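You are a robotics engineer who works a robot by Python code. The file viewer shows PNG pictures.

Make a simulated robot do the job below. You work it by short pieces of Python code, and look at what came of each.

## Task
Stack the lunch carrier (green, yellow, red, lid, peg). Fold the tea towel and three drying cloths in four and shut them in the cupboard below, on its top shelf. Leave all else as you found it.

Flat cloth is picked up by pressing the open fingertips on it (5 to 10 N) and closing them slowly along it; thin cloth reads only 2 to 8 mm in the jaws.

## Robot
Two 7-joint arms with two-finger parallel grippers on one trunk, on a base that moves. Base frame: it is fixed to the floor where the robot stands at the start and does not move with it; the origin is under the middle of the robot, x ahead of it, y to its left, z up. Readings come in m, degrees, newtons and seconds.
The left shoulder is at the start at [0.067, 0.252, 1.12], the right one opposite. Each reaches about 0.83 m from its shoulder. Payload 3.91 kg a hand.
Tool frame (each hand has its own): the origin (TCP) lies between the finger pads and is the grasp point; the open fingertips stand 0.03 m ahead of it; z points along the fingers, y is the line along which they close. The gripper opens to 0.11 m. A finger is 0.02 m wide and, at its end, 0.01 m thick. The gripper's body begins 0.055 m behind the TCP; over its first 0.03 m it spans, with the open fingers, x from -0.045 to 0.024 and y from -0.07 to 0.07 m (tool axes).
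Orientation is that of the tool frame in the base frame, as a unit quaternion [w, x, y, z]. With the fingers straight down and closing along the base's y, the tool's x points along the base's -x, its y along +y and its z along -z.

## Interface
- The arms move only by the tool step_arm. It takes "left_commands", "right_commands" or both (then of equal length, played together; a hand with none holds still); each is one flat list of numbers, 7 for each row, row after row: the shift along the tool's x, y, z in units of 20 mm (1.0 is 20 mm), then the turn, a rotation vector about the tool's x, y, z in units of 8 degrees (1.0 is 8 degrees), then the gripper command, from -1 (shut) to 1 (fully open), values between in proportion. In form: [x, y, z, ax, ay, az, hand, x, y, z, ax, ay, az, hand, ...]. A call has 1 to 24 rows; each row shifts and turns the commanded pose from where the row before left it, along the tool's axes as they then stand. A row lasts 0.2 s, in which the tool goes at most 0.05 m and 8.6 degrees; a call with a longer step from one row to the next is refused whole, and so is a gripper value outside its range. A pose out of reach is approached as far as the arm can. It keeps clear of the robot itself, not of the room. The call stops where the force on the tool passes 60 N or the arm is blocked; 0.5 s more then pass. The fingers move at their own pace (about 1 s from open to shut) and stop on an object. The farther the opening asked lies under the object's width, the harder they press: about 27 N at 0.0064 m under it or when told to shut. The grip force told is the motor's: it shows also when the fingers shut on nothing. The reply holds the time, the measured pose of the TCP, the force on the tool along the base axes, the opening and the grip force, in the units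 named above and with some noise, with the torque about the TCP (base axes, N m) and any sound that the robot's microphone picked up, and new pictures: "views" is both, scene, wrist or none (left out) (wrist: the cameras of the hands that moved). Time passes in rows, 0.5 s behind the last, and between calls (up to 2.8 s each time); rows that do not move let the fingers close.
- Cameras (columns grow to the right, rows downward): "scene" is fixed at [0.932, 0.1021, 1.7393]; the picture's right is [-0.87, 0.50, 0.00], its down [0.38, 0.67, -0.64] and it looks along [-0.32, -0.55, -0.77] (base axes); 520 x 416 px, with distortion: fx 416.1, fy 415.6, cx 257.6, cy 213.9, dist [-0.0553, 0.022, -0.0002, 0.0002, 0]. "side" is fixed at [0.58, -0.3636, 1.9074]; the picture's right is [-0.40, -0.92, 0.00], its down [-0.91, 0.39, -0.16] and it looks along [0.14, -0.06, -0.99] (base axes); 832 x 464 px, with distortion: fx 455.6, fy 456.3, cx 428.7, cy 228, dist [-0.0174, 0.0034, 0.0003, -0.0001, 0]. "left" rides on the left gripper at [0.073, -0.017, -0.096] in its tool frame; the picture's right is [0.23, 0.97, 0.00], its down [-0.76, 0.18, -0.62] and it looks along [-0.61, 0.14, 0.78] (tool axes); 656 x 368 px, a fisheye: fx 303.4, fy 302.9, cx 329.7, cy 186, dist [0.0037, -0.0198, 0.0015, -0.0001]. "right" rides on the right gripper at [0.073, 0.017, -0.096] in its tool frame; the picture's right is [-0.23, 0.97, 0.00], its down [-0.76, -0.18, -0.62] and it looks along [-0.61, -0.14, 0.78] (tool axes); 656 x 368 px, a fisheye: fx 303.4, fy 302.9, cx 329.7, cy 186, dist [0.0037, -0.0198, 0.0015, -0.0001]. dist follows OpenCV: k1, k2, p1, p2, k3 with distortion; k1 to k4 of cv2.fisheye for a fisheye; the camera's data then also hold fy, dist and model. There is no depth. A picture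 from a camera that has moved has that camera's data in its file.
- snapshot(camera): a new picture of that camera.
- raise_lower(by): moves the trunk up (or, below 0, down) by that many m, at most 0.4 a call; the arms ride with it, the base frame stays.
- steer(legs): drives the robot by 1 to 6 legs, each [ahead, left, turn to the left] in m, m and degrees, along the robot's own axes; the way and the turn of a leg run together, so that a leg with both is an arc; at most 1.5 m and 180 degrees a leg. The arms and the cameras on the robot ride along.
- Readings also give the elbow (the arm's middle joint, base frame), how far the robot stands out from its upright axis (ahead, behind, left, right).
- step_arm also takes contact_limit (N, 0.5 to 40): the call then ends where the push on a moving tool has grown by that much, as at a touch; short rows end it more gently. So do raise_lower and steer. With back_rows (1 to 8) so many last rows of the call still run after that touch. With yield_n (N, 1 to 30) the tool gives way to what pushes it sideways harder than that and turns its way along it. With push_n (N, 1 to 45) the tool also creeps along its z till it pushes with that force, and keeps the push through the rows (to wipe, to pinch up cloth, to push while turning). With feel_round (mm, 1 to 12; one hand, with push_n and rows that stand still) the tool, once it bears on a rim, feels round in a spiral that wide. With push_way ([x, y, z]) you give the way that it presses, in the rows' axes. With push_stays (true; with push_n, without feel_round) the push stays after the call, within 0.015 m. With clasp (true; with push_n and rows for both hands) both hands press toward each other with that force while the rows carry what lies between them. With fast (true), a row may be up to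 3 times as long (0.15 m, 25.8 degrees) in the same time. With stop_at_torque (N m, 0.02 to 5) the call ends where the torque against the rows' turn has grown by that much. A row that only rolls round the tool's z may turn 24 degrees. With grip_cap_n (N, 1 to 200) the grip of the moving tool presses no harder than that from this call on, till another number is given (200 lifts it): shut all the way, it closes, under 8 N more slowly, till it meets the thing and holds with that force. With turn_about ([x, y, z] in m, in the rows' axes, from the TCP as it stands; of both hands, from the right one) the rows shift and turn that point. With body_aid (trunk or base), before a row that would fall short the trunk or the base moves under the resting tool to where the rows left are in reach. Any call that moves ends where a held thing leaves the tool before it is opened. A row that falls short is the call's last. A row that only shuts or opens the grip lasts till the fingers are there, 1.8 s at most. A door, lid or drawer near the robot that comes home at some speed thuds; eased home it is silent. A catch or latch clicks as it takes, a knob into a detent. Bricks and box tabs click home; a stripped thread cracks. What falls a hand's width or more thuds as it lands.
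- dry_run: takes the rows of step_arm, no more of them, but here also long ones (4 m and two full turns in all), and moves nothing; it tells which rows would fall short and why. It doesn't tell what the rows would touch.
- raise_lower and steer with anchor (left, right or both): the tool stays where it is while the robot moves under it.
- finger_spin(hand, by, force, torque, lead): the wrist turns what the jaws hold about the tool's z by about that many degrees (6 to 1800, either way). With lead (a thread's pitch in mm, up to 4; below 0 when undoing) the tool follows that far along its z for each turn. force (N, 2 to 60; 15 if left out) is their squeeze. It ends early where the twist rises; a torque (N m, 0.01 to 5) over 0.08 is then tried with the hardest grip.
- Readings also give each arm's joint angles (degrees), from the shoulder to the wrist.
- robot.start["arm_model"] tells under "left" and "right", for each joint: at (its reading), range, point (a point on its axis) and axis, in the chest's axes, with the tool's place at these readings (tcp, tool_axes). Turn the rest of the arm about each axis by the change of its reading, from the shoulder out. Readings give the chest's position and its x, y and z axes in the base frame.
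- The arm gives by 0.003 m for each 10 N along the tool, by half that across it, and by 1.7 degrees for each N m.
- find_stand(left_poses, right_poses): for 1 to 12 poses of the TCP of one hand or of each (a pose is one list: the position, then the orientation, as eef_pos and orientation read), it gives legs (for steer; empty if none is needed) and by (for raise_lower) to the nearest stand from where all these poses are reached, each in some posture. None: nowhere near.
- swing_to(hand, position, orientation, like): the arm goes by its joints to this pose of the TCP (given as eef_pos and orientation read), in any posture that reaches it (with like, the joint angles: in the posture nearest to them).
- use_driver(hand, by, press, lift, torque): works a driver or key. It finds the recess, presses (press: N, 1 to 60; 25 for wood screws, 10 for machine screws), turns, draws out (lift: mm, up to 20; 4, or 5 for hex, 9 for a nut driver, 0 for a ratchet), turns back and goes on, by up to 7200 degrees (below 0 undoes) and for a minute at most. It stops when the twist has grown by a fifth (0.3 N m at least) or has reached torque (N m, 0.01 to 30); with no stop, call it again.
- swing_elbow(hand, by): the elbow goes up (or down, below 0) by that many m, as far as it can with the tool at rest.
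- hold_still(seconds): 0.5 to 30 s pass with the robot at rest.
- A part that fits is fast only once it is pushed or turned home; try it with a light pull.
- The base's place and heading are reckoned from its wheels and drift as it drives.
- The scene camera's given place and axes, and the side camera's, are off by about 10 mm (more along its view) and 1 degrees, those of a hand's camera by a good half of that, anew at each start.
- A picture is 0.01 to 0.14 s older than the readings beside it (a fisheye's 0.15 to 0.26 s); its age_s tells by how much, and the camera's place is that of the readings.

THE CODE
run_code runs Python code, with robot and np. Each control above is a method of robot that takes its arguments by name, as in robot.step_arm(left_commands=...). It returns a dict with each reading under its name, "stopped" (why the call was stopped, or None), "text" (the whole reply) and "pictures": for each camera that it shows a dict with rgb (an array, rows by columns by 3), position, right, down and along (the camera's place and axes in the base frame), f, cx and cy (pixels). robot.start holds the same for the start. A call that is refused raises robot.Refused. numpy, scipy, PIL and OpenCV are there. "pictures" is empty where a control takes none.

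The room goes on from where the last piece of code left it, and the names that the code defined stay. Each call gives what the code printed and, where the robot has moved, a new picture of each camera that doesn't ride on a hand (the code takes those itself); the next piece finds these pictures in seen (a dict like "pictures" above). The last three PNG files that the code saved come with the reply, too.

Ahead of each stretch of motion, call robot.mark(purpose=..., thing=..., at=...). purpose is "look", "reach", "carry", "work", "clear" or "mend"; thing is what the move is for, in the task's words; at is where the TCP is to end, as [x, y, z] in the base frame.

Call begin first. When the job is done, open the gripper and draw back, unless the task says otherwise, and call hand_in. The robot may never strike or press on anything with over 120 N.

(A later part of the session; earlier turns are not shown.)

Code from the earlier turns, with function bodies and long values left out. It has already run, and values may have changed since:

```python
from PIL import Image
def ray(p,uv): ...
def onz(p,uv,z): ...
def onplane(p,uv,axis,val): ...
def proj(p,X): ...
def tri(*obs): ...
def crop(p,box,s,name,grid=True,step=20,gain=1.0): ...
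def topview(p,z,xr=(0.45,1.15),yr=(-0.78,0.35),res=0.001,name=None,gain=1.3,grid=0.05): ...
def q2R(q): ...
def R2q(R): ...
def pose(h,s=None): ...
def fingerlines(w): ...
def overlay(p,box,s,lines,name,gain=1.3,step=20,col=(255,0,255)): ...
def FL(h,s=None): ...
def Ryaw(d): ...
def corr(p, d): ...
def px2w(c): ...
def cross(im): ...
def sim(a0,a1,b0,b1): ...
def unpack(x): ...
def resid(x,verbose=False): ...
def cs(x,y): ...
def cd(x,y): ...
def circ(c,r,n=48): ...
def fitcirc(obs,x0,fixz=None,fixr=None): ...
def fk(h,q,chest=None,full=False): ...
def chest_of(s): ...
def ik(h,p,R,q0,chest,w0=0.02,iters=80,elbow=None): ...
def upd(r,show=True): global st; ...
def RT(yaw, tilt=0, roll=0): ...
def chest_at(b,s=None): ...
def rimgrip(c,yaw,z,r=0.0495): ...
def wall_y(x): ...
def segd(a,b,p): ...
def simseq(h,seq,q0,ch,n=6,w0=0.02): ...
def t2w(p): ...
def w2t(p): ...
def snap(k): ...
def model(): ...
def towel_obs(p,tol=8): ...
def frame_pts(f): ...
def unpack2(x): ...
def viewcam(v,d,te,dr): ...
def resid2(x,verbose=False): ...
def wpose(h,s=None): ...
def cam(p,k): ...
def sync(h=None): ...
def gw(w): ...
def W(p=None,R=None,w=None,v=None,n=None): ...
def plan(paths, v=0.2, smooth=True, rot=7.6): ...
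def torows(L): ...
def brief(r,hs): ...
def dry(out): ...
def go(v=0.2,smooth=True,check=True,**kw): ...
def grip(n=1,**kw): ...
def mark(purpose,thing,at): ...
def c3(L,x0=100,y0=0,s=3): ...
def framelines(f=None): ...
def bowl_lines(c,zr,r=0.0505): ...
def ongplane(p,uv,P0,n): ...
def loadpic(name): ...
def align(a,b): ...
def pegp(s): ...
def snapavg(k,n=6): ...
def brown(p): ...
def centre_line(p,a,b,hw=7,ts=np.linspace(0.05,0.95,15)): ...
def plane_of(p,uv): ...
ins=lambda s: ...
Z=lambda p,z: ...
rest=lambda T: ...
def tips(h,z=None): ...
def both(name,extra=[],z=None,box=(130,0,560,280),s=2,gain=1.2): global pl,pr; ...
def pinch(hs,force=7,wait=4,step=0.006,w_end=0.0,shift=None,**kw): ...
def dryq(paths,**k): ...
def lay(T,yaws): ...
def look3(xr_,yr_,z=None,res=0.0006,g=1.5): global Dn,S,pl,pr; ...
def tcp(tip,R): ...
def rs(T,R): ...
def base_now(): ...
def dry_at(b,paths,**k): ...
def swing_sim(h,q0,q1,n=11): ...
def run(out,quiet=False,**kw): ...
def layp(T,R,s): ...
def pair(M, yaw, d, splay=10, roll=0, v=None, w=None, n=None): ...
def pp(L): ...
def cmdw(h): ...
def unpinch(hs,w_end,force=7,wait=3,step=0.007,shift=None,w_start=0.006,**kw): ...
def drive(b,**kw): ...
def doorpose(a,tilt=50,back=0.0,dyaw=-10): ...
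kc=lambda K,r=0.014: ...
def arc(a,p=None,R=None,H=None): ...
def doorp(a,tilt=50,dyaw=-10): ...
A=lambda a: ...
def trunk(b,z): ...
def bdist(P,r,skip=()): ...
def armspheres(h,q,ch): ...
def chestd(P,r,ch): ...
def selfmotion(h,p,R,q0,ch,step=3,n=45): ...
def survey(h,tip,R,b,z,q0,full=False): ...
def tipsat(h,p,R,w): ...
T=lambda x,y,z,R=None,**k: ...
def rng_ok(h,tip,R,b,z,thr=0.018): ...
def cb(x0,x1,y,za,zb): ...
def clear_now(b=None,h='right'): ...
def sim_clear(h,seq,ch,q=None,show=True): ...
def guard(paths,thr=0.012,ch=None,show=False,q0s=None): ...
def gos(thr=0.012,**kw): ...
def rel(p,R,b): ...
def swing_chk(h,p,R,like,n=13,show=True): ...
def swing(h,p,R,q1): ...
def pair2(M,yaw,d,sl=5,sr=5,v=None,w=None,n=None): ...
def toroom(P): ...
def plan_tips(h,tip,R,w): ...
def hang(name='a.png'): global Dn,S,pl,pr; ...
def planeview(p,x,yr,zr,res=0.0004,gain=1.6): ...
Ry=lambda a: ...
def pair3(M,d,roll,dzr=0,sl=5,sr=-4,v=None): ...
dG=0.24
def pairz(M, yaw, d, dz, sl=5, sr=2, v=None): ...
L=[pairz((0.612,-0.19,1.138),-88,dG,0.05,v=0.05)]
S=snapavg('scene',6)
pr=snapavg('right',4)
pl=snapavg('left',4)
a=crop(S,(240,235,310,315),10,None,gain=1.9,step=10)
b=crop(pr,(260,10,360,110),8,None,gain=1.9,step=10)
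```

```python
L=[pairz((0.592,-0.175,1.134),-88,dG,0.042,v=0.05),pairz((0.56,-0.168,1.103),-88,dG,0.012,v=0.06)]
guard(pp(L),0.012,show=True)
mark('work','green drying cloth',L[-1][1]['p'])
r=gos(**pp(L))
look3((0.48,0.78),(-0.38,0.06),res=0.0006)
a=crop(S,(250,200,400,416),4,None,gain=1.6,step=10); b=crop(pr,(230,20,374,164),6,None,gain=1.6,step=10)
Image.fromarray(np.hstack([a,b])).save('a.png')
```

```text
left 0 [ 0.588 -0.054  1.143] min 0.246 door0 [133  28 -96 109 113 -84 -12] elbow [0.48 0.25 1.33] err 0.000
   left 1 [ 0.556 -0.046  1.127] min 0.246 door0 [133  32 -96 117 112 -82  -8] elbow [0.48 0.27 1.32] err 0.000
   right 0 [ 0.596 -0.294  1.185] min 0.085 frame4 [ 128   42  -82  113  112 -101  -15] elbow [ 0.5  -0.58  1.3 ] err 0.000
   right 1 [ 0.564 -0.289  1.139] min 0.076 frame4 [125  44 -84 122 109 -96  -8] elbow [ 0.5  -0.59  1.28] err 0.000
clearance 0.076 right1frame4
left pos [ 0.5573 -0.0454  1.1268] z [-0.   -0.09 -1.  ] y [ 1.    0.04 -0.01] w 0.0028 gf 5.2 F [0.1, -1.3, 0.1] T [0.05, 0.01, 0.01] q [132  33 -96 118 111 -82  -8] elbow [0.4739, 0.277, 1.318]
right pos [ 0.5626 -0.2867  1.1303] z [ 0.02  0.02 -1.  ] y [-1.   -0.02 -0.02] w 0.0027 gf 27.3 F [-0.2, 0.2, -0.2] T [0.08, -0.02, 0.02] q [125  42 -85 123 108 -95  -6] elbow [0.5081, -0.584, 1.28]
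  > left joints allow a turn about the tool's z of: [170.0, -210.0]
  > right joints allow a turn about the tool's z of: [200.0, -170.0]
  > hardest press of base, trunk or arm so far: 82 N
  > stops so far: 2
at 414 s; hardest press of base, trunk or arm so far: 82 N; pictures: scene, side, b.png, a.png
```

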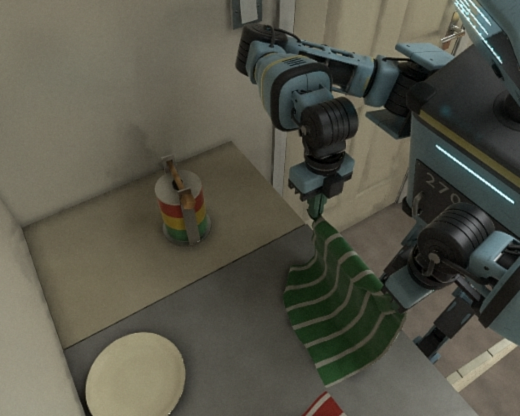

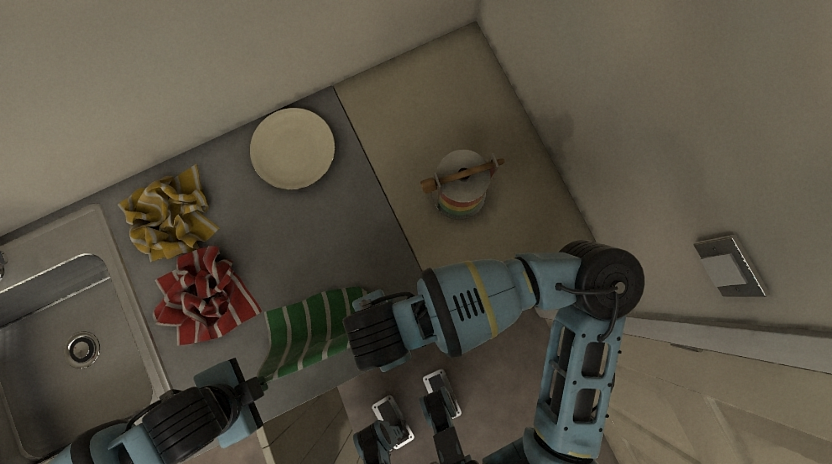

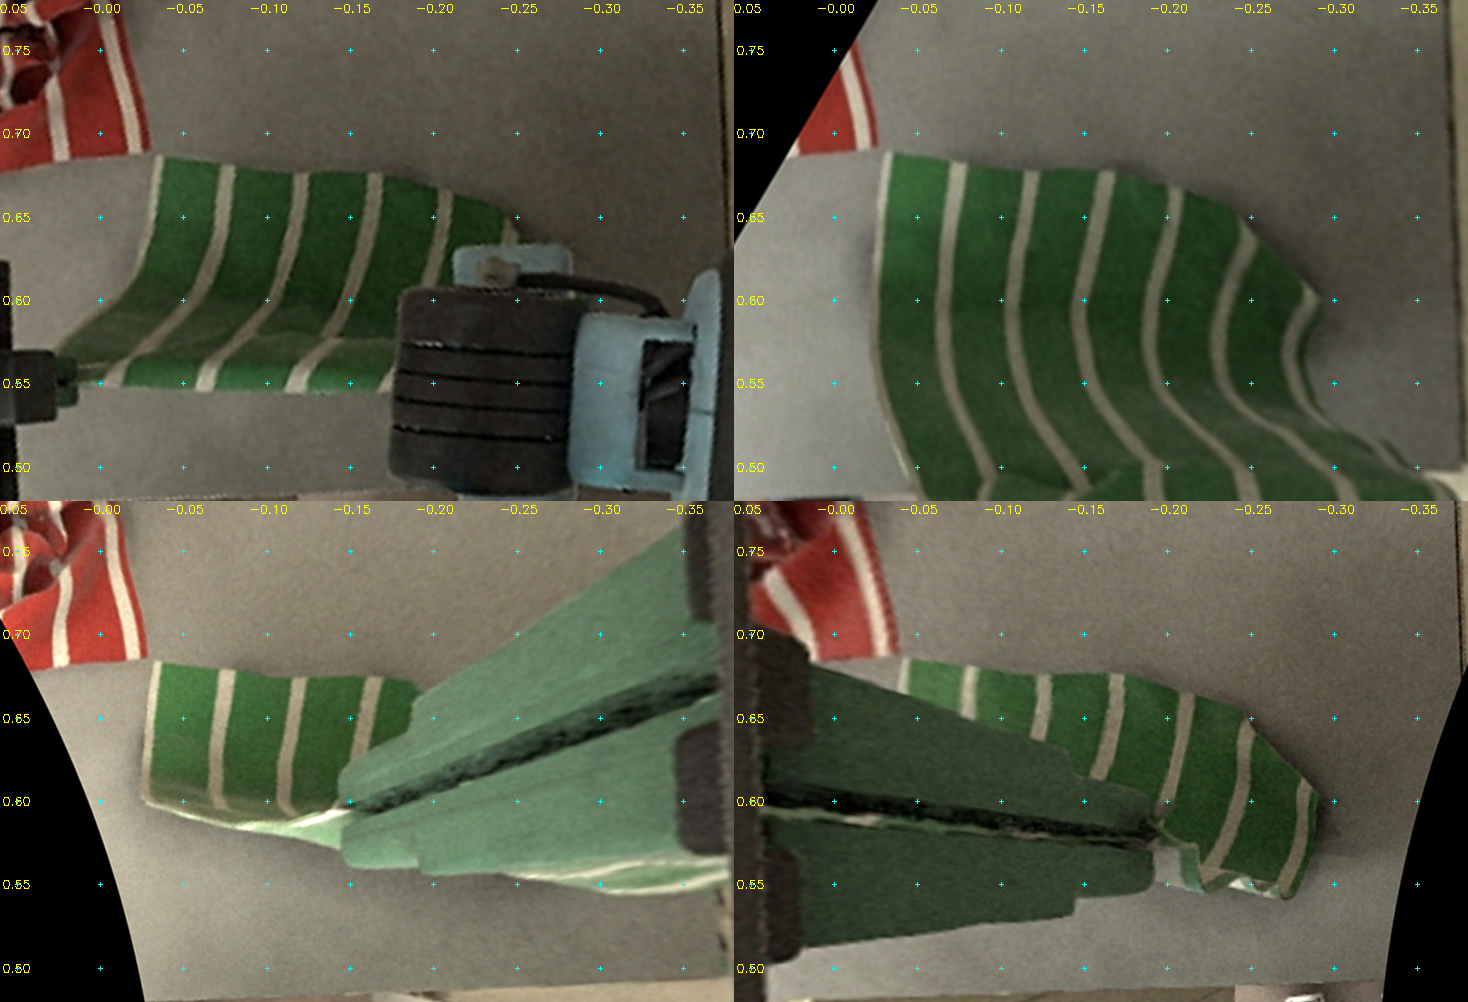

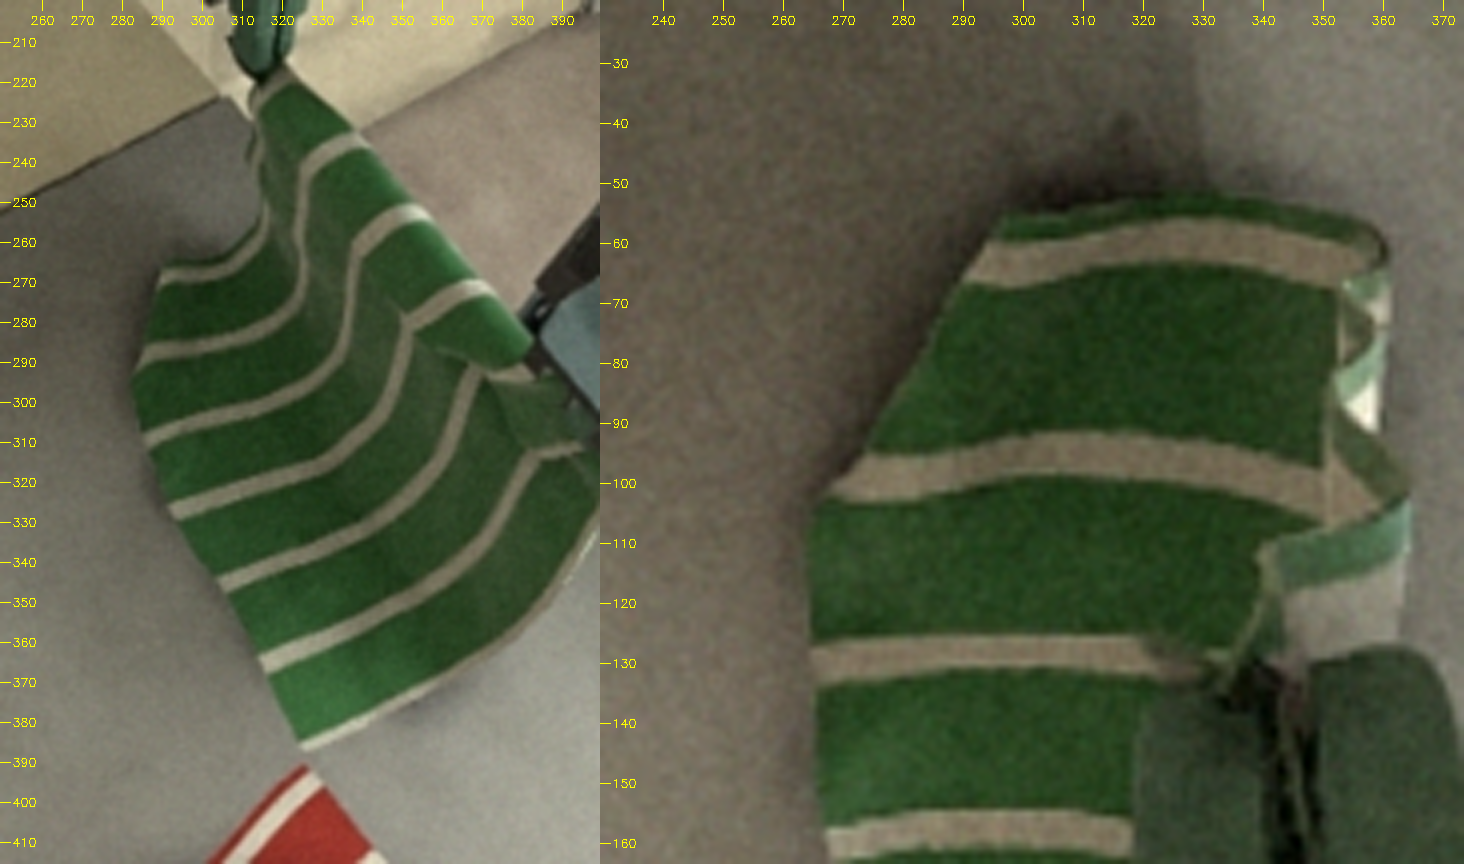

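```python
def two(l,r_,yaw,sl=5,sr=2,v=None,rl=0,rr=0):
    RL=Ry(rl)@RT(yaw,sl); RR=Ry(rr)@RT(yaw+180,sr)
    return W(tcp(l,RL),RL,v=v),W(tcp(r_,RR),RR,v=v)
L=[two((0.535,-0.036,1.055),(0.522,-0.275,1.055),-93,v=0.08),
   two((0.548,-0.036,1.025),(0.522,-0.274,1.02),-96,v=0.07),
   two((0.595,-0.040,1.000),(0.562,-0.277,0.995),-97,v=0.08),
   two((0.632,-0.044,0.968),(0.595,-0.281,0.966),-97,v=0.07)]
for a,b in L: print(np.linalg.norm(a['p']+0.03*a['R'][:,2]-b['p']-0.03*b['R'][:,2]).round(4))
guard(pp(L),0.012,show=True)
mark('work','green drying cloth',L[-1][0]['p'])
r=gos(**pp(L))
look3((0.46,0.76),(-0.38,0.06),res=0.0006)
Image.fromarray(crop(S,(250,220,420,416),5,None,gain=1.6,step=10)).save('c.png')
```

```text
0.2394
0.2395
0.2393
0.2399
   left 0 [ 0.535 -0.033  1.085] min 0.219 counter14 [129  34 -98 124 106 -79  -9] elbow [0.48 0.28 1.3 ] err 0.000
   left 1 [ 0.548 -0.033  1.055] min 0.189 counter14 [ 125   34 -101  122  102  -77  -13] elbow [0.48 0.28 1.28] err 0.000
   left 2 [ 0.595 -0.037  1.03 ] min 0.164 counter14 [ 122   31 -102  112  100  -76  -21] elbow [0.5  0.27 1.27] err 0.000
   left 3 [ 0.632 -0.041  0.998] min 0.132 counter14 [ 118   28 -104  104   98  -74  -26] elbow [0.51 0.25 1.25] err 0.000
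   right 0 [ 0.522 -0.276  1.085] min 0.080 frame4 [121  44 -88 133 103 -89   6] elbow [ 0.51 -0.59  1.26] err 0.000
   right 1 [ 0.522 -0.275  1.05 ] min 0.080 frame4 [118  44 -92 134  97 -87  10] elbow [ 0.51 -0.59  1.24] err 0.000
   right 2 [ 0.562 -0.278  1.025] min 0.081 frame4 [115  43 -94 127  93 -85   4] elbow [ 0.51 -0.59  1.23] err 0.000
   right 3 [ 0.595 -0.282  0.996] min 0.083 frame4 [111  43 -96 121  89 -83  -2] elbow [ 0.52 -0.59  1.21] err 0.000
clearance 0.080 right0frame4
left pos [ 0.6331 -0.0412  0.9966] z [-0.01 -0.09 -1.  ] y [ 0.99 -0.12 -0.  ] w 0.0028 gf 5.7 F [0.1, -2.6, -0.4] T [0.04, 0.06, 0.02] q [ 117   29 -105  104   97  -74  -27] elbow [0.505, 0.257, 1.245]
right pos [ 0.5961 -0.2819  0.9877] z [ 0.02  0.03 -1.  ] y [-0.99  0.13 -0.01] w 0.0027 gf 26.5 F [0.3, 1.1, -0.1] T [0.12, 0.0, 0.04] q [110  41 -97 120  87 -83   0] elbow [0.522, -0.5771, 1.2109]
  > left joints allow a turn about the tool's z of: [140.0, -200.0]
  > right joints allow a turn about the tool's z of: [170.0, -170.0]
  > hardest press of base, trunk or arm so far: 82 N
  > stops so far: 2
at 418 s; hardest press of base, trunk or arm so far: 82 N; pictures: scene, side, a.png, b.png, c.png
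```

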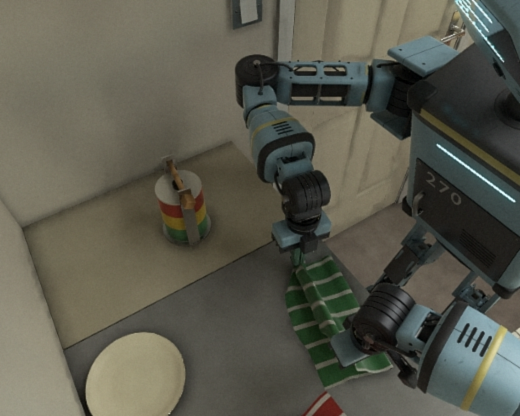

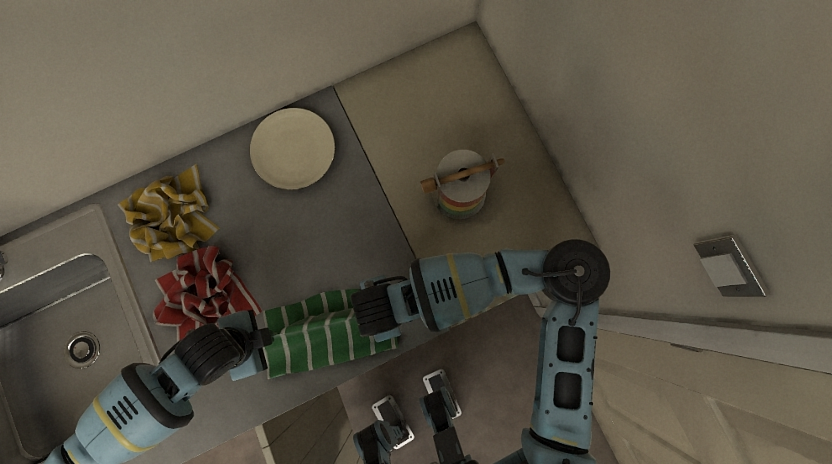

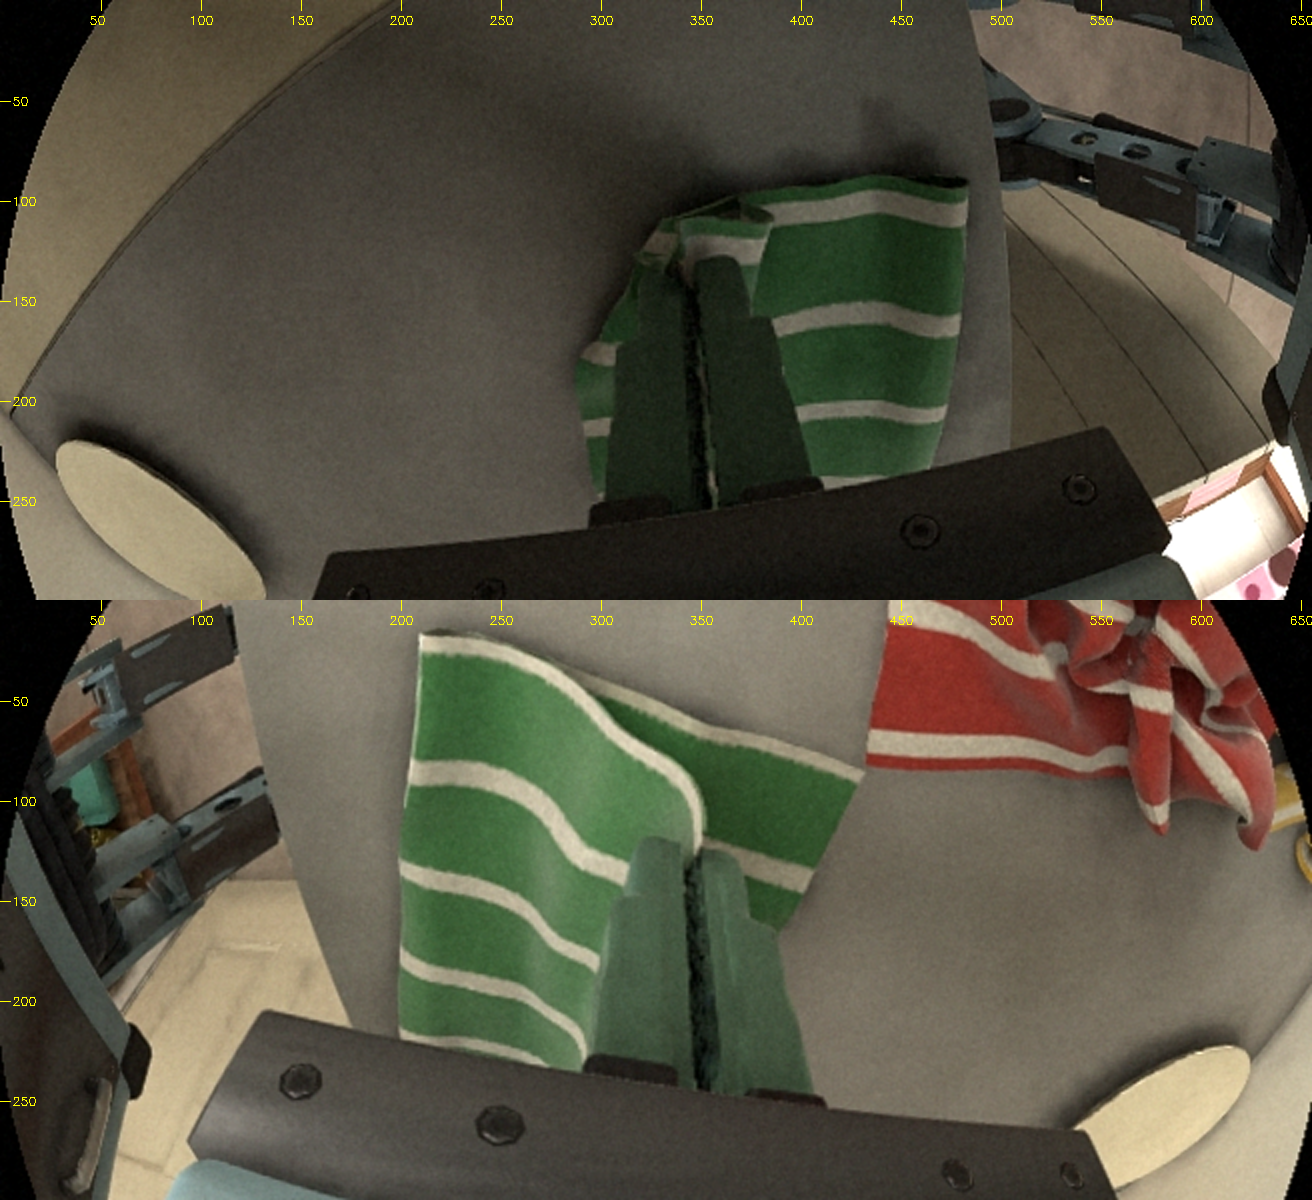

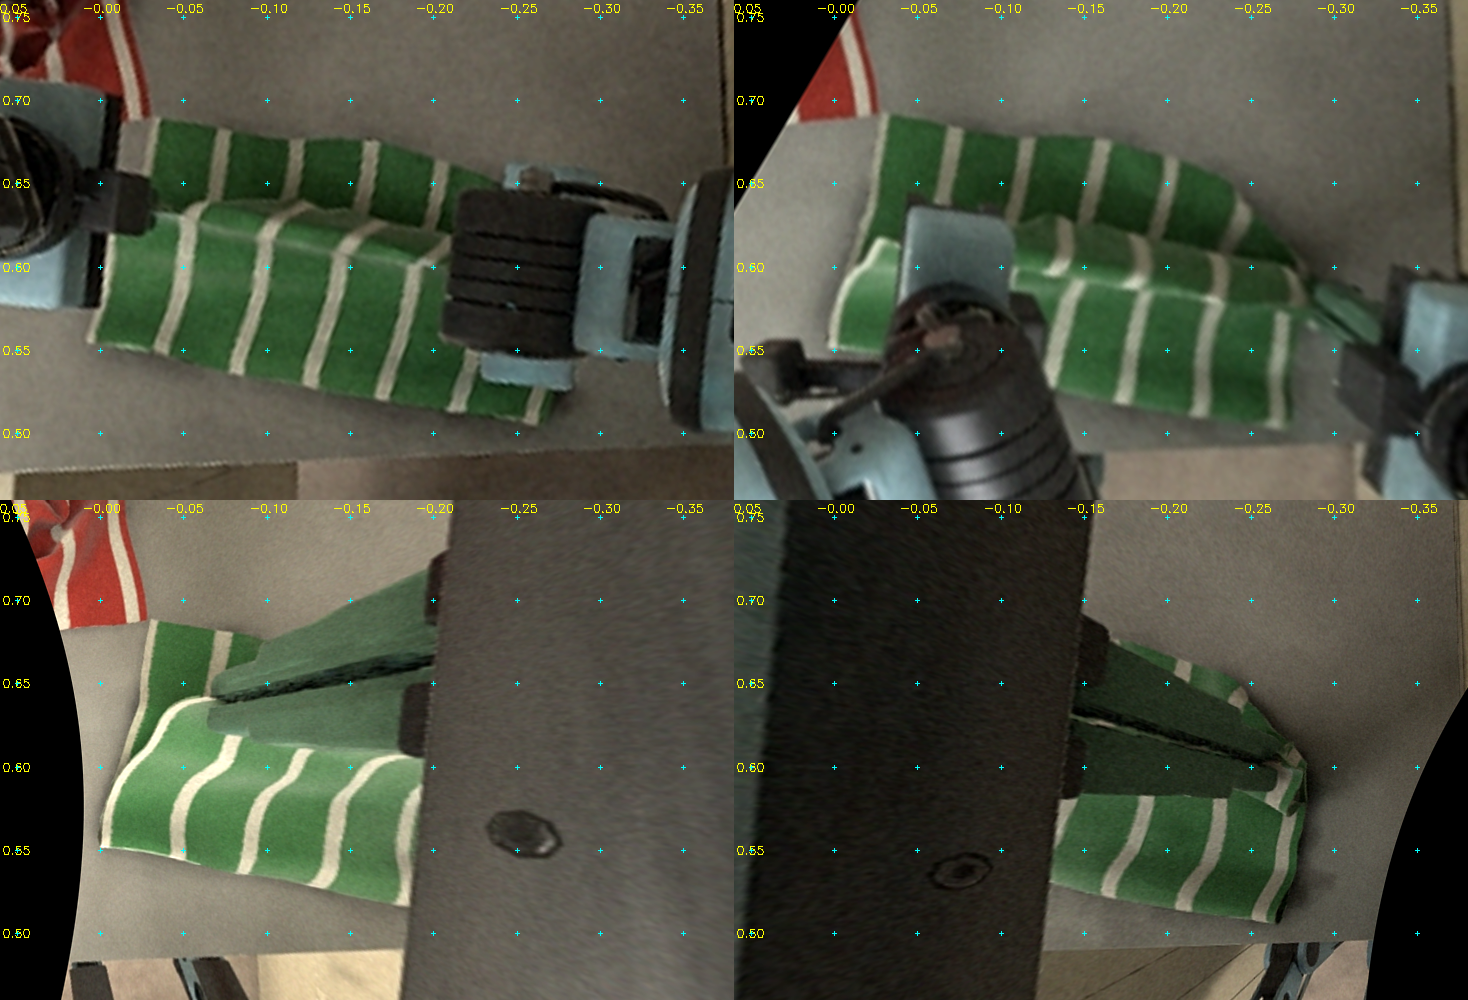

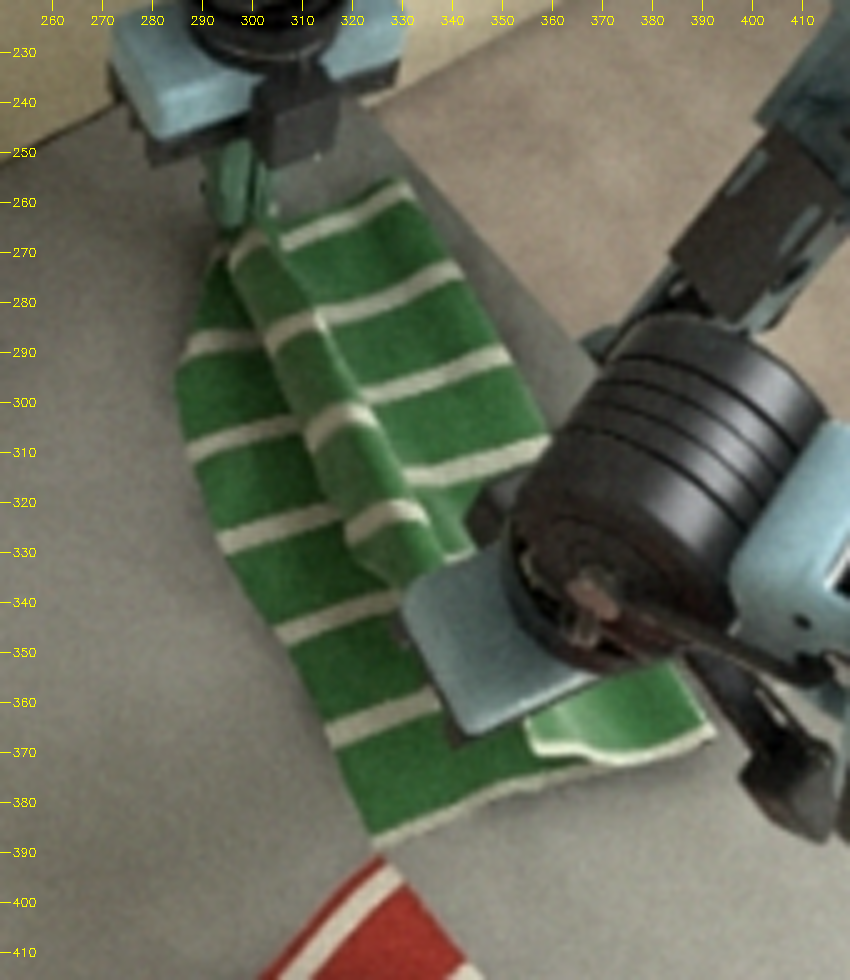

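```python
L=[two((0.679,-0.046,0.957),(0.627,-0.280,0.962),-100,v=0.06),
   two((0.673,-0.045,0.918),(0.617,-0.278,0.931),-100,v=0.04)]
mark('work','green drying cloth',L[-1][0]['p'])
r=gos(**pp(L),thr=0.0)
r=unpinch(['left'],0.026,force=4,shift={'left':(0.004,-0.001,0)})
mark('clear','green drying cloth',(0.66,-0.02,1.02))
a,b=two((0.677,-0.046,0.935),(0.623,-0.279,0.933),-100); a['n']=3; b['w']=0.035
a2,b2=two((0.665,-0.03,0.99),(0.62,-0.285,0.99),-100,v=0.12); a2['w']=0.05; b2['w']=0.05
r=gos(left=[a,a2],right=[b,b2],thr=0.0)
look3((0.46,0.76),(-0.38,0.06),res=0.0006)
Image.fromarray(crop(S,(250,220,420,416),5,None,gain=1.6,step=10)).save('c.png')
```

```text
clearance 0.073 right1carrier7
left pos [ 0.6745 -0.0426  0.9501] z [-0.01 -0.09 -1.  ] y [ 0.98 -0.17  0.  ] w 0.0028 gf 5.5 F [-1.0, -2.2, 6.1] T [-0.11, 0.01, 0.02] q [ 112   24 -106   92   96  -71  -37] elbow [0.5182, 0.235, 1.216]
right pos [ 0.6187 -0.2802  0.9532] z [ 0.02  0.03 -1.  ] y [-0.98  0.18 -0.02] w 0.0027 gf 27.0 F [0.8, 2.0, 0.3] T [0.14, -0.01, 0.04] q [107  39 -99 114  84 -80   0] elbow [0.5281, -0.5679, 1.1947]
  > left joints allow a turn about the tool's z of: [130.0, -210.0]
  > right joints allow a turn about the tool's z of: [170.0, -170.0]
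  > hardest press of base, trunk or arm so far: 82 N
  > stops so far: 2
left pos [ 0.6781 -0.0432  0.9454] z [-0.02 -0.09 -1.  ] y [ 0.98 -0.17 -0.  ] w 0.0262 gf 0.0 F [0.5, -0.4, 0.5] T [0.04, 0.07, 0.01] q [ 111   24 -106   92   95  -71  -38] elbow [0.5191, 0.233, 1.2129]
  > left joints allow a turn about the tool's z of: [130.0, -210.0]
  > hardest press of base, trunk or arm so far: 82 N
  > stops so far: 2
clearance 0.071 right0carrier8
left pos [ 0.6651 -0.0269  1.0211] z [-0.02 -0.09 -1.  ] y [ 0.98 -0.17 -0.  ] w 0.05 gf 0.0 F [0.1, -0.3, -0.6] T [0.01, 0.03, 0.01] q [ 118   29 -103   97  101  -77  -37] elbow [0.5052, 0.256, 1.252]
right pos [ 0.6202 -0.287   1.0116] z [ 0.02  0.02 -1.  ] y [-0.98  0.19 -0.01] w 0.0498 gf 0.0 F [-0.2, -0.6, -0.3] T [0.08, -0.02, 0.0] q [113  41 -96 116  91 -84  -1] elbow [0.5229, -0.576, 1.224]
  > left joints allow a turn about the tool's z of: [130.0, -230.0]
  > right joints allow a turn about the tool's z of: [170.0, -170.0]
  > hardest press of base, trunk or arm so far: 82 N
  > stops so far: 2
at 425 s; hardest press of base, trunk or arm so far: 82 N; pictures: scene, side, a.png, b.png, c.png
```

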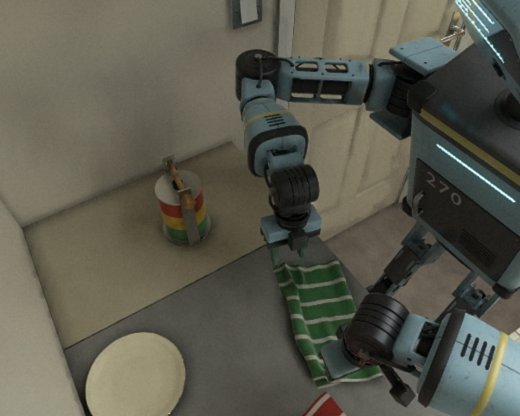

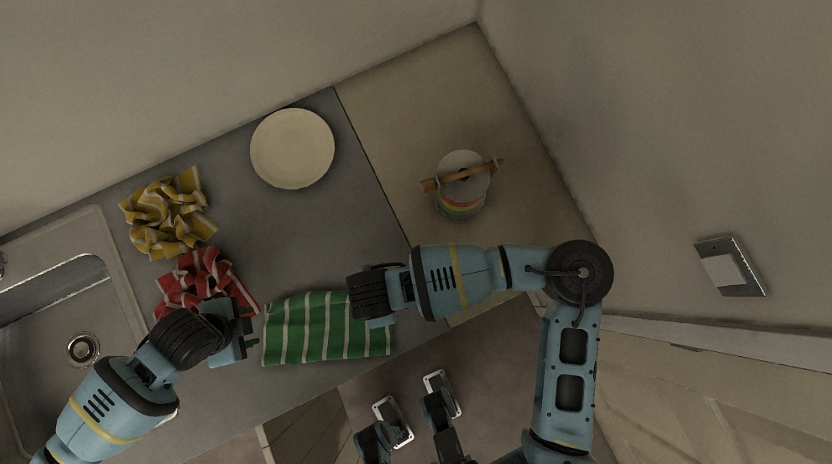

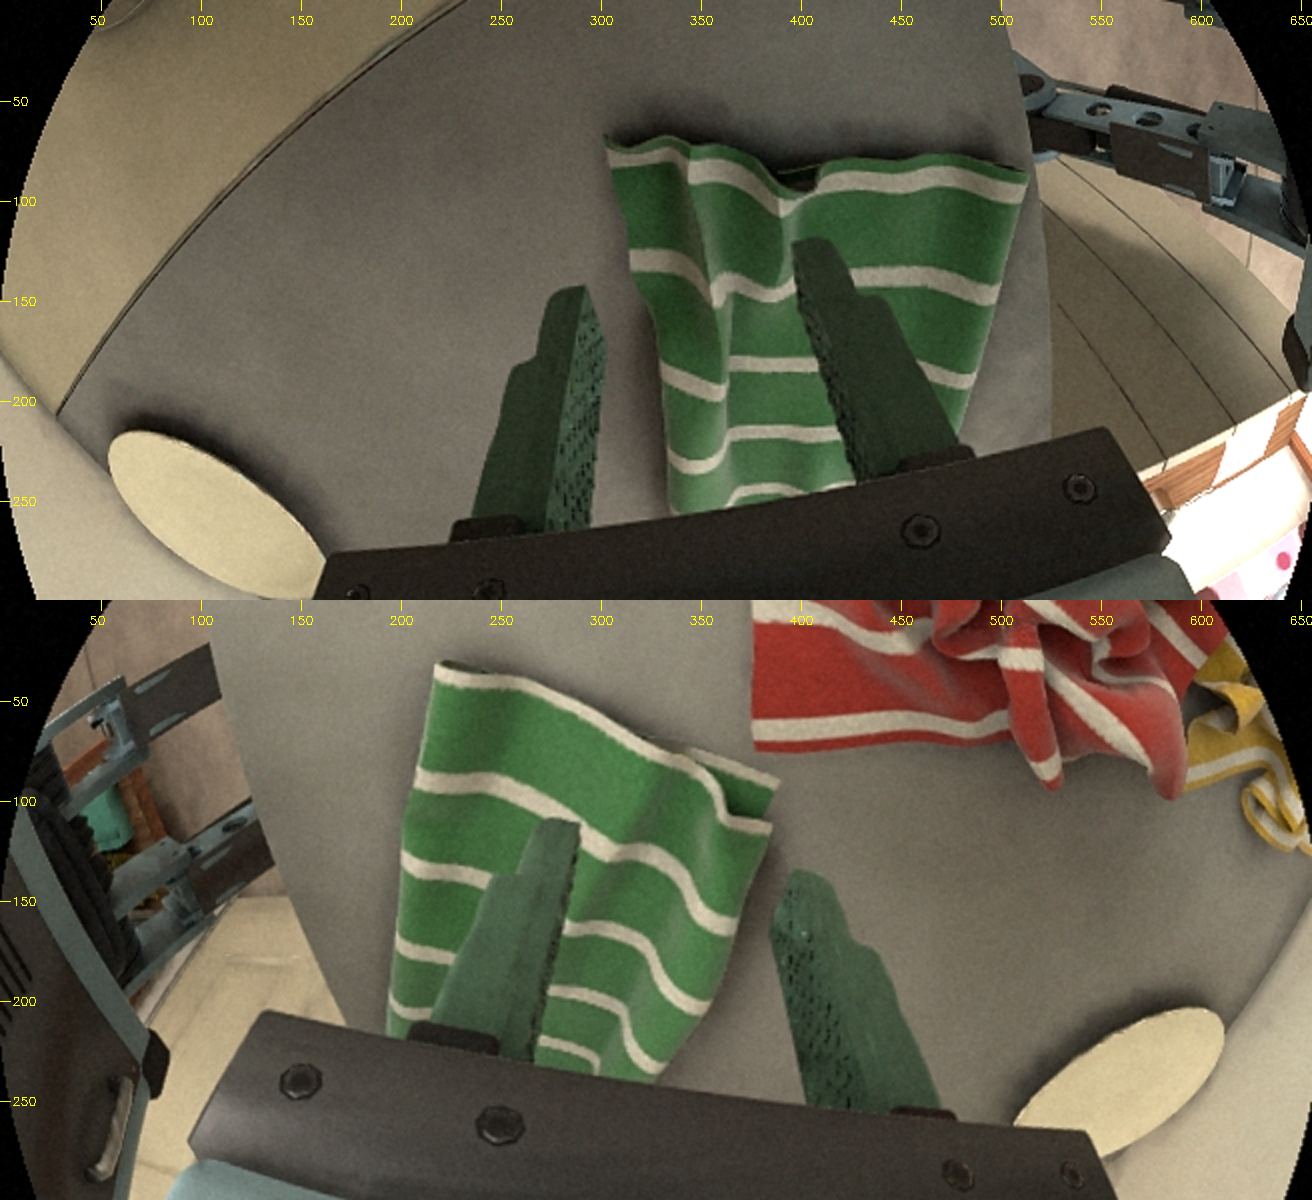

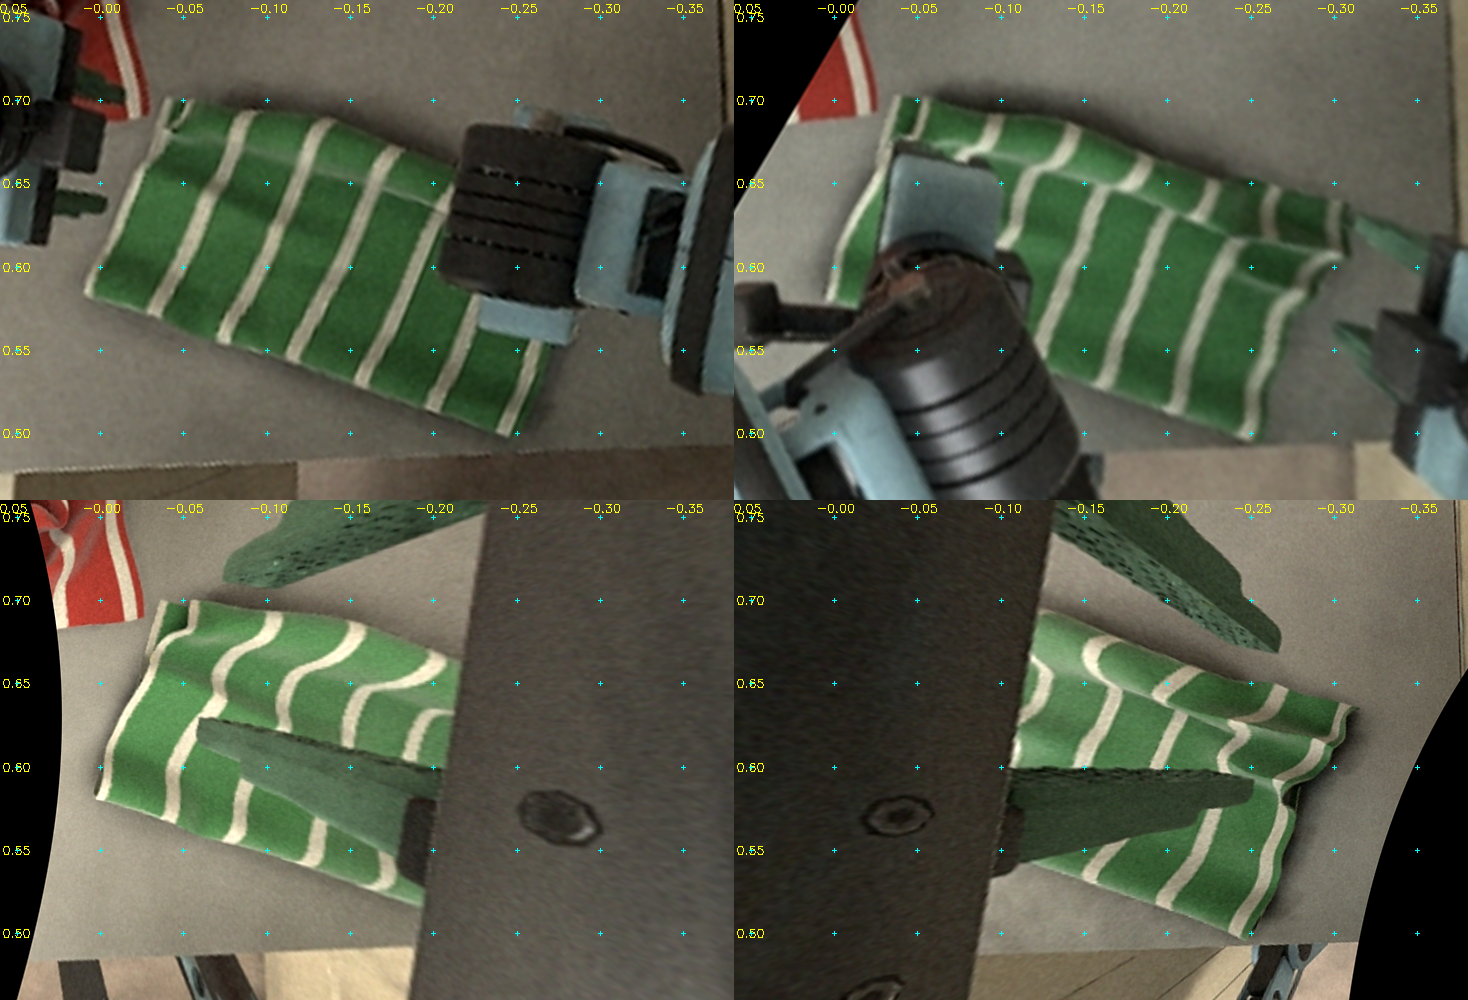

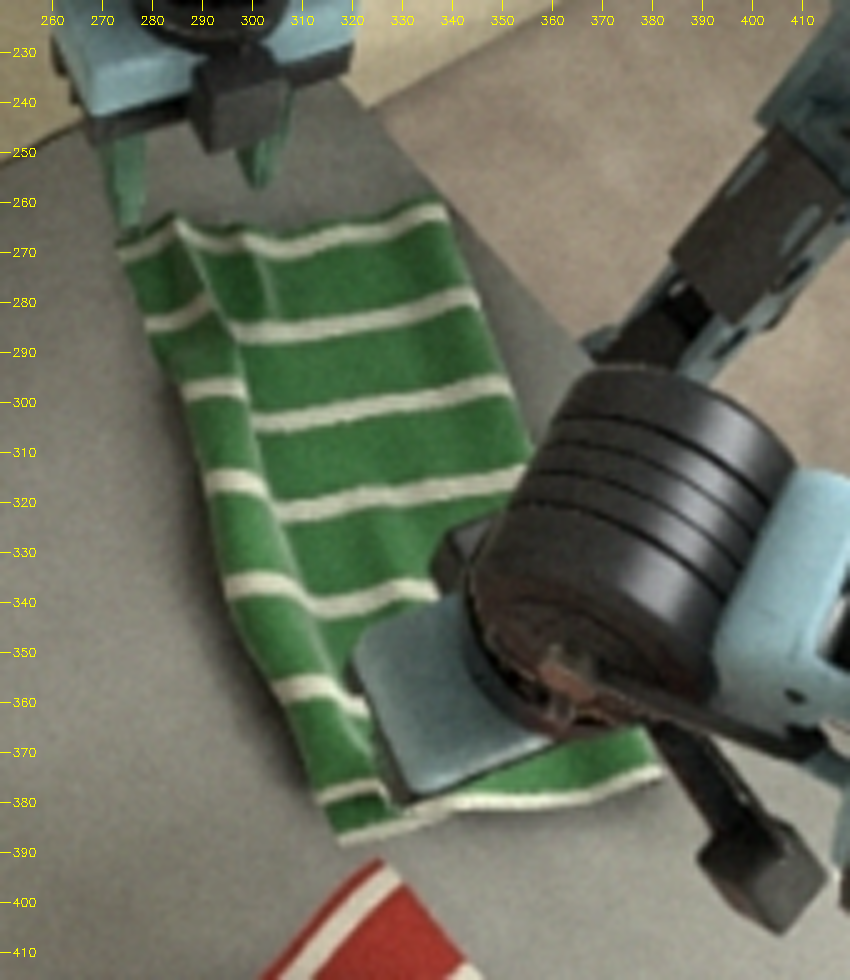

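```python
S=snapavg('scene',6); pr=snapavg('right',6); pl=snapavg('left',4); Dn=snapavg('side',6)
Image.fromarray(crop(pr,(290,40,530,170),7,None,gain=2.2,step=10)).save('a.png')
Image.fromarray(crop(S,(262,245,352,305),16,None,gain=1.8,step=5)).save('b.png')
Image.fromarray(crop(Dn,(250,275,410,380),9,None,gain=2.0,step=10)).save('c.png')
```

```text
at 425 s; hardest press of base, trunk or arm so far: 82 N; pictures: a.png, b.png, c.png
```

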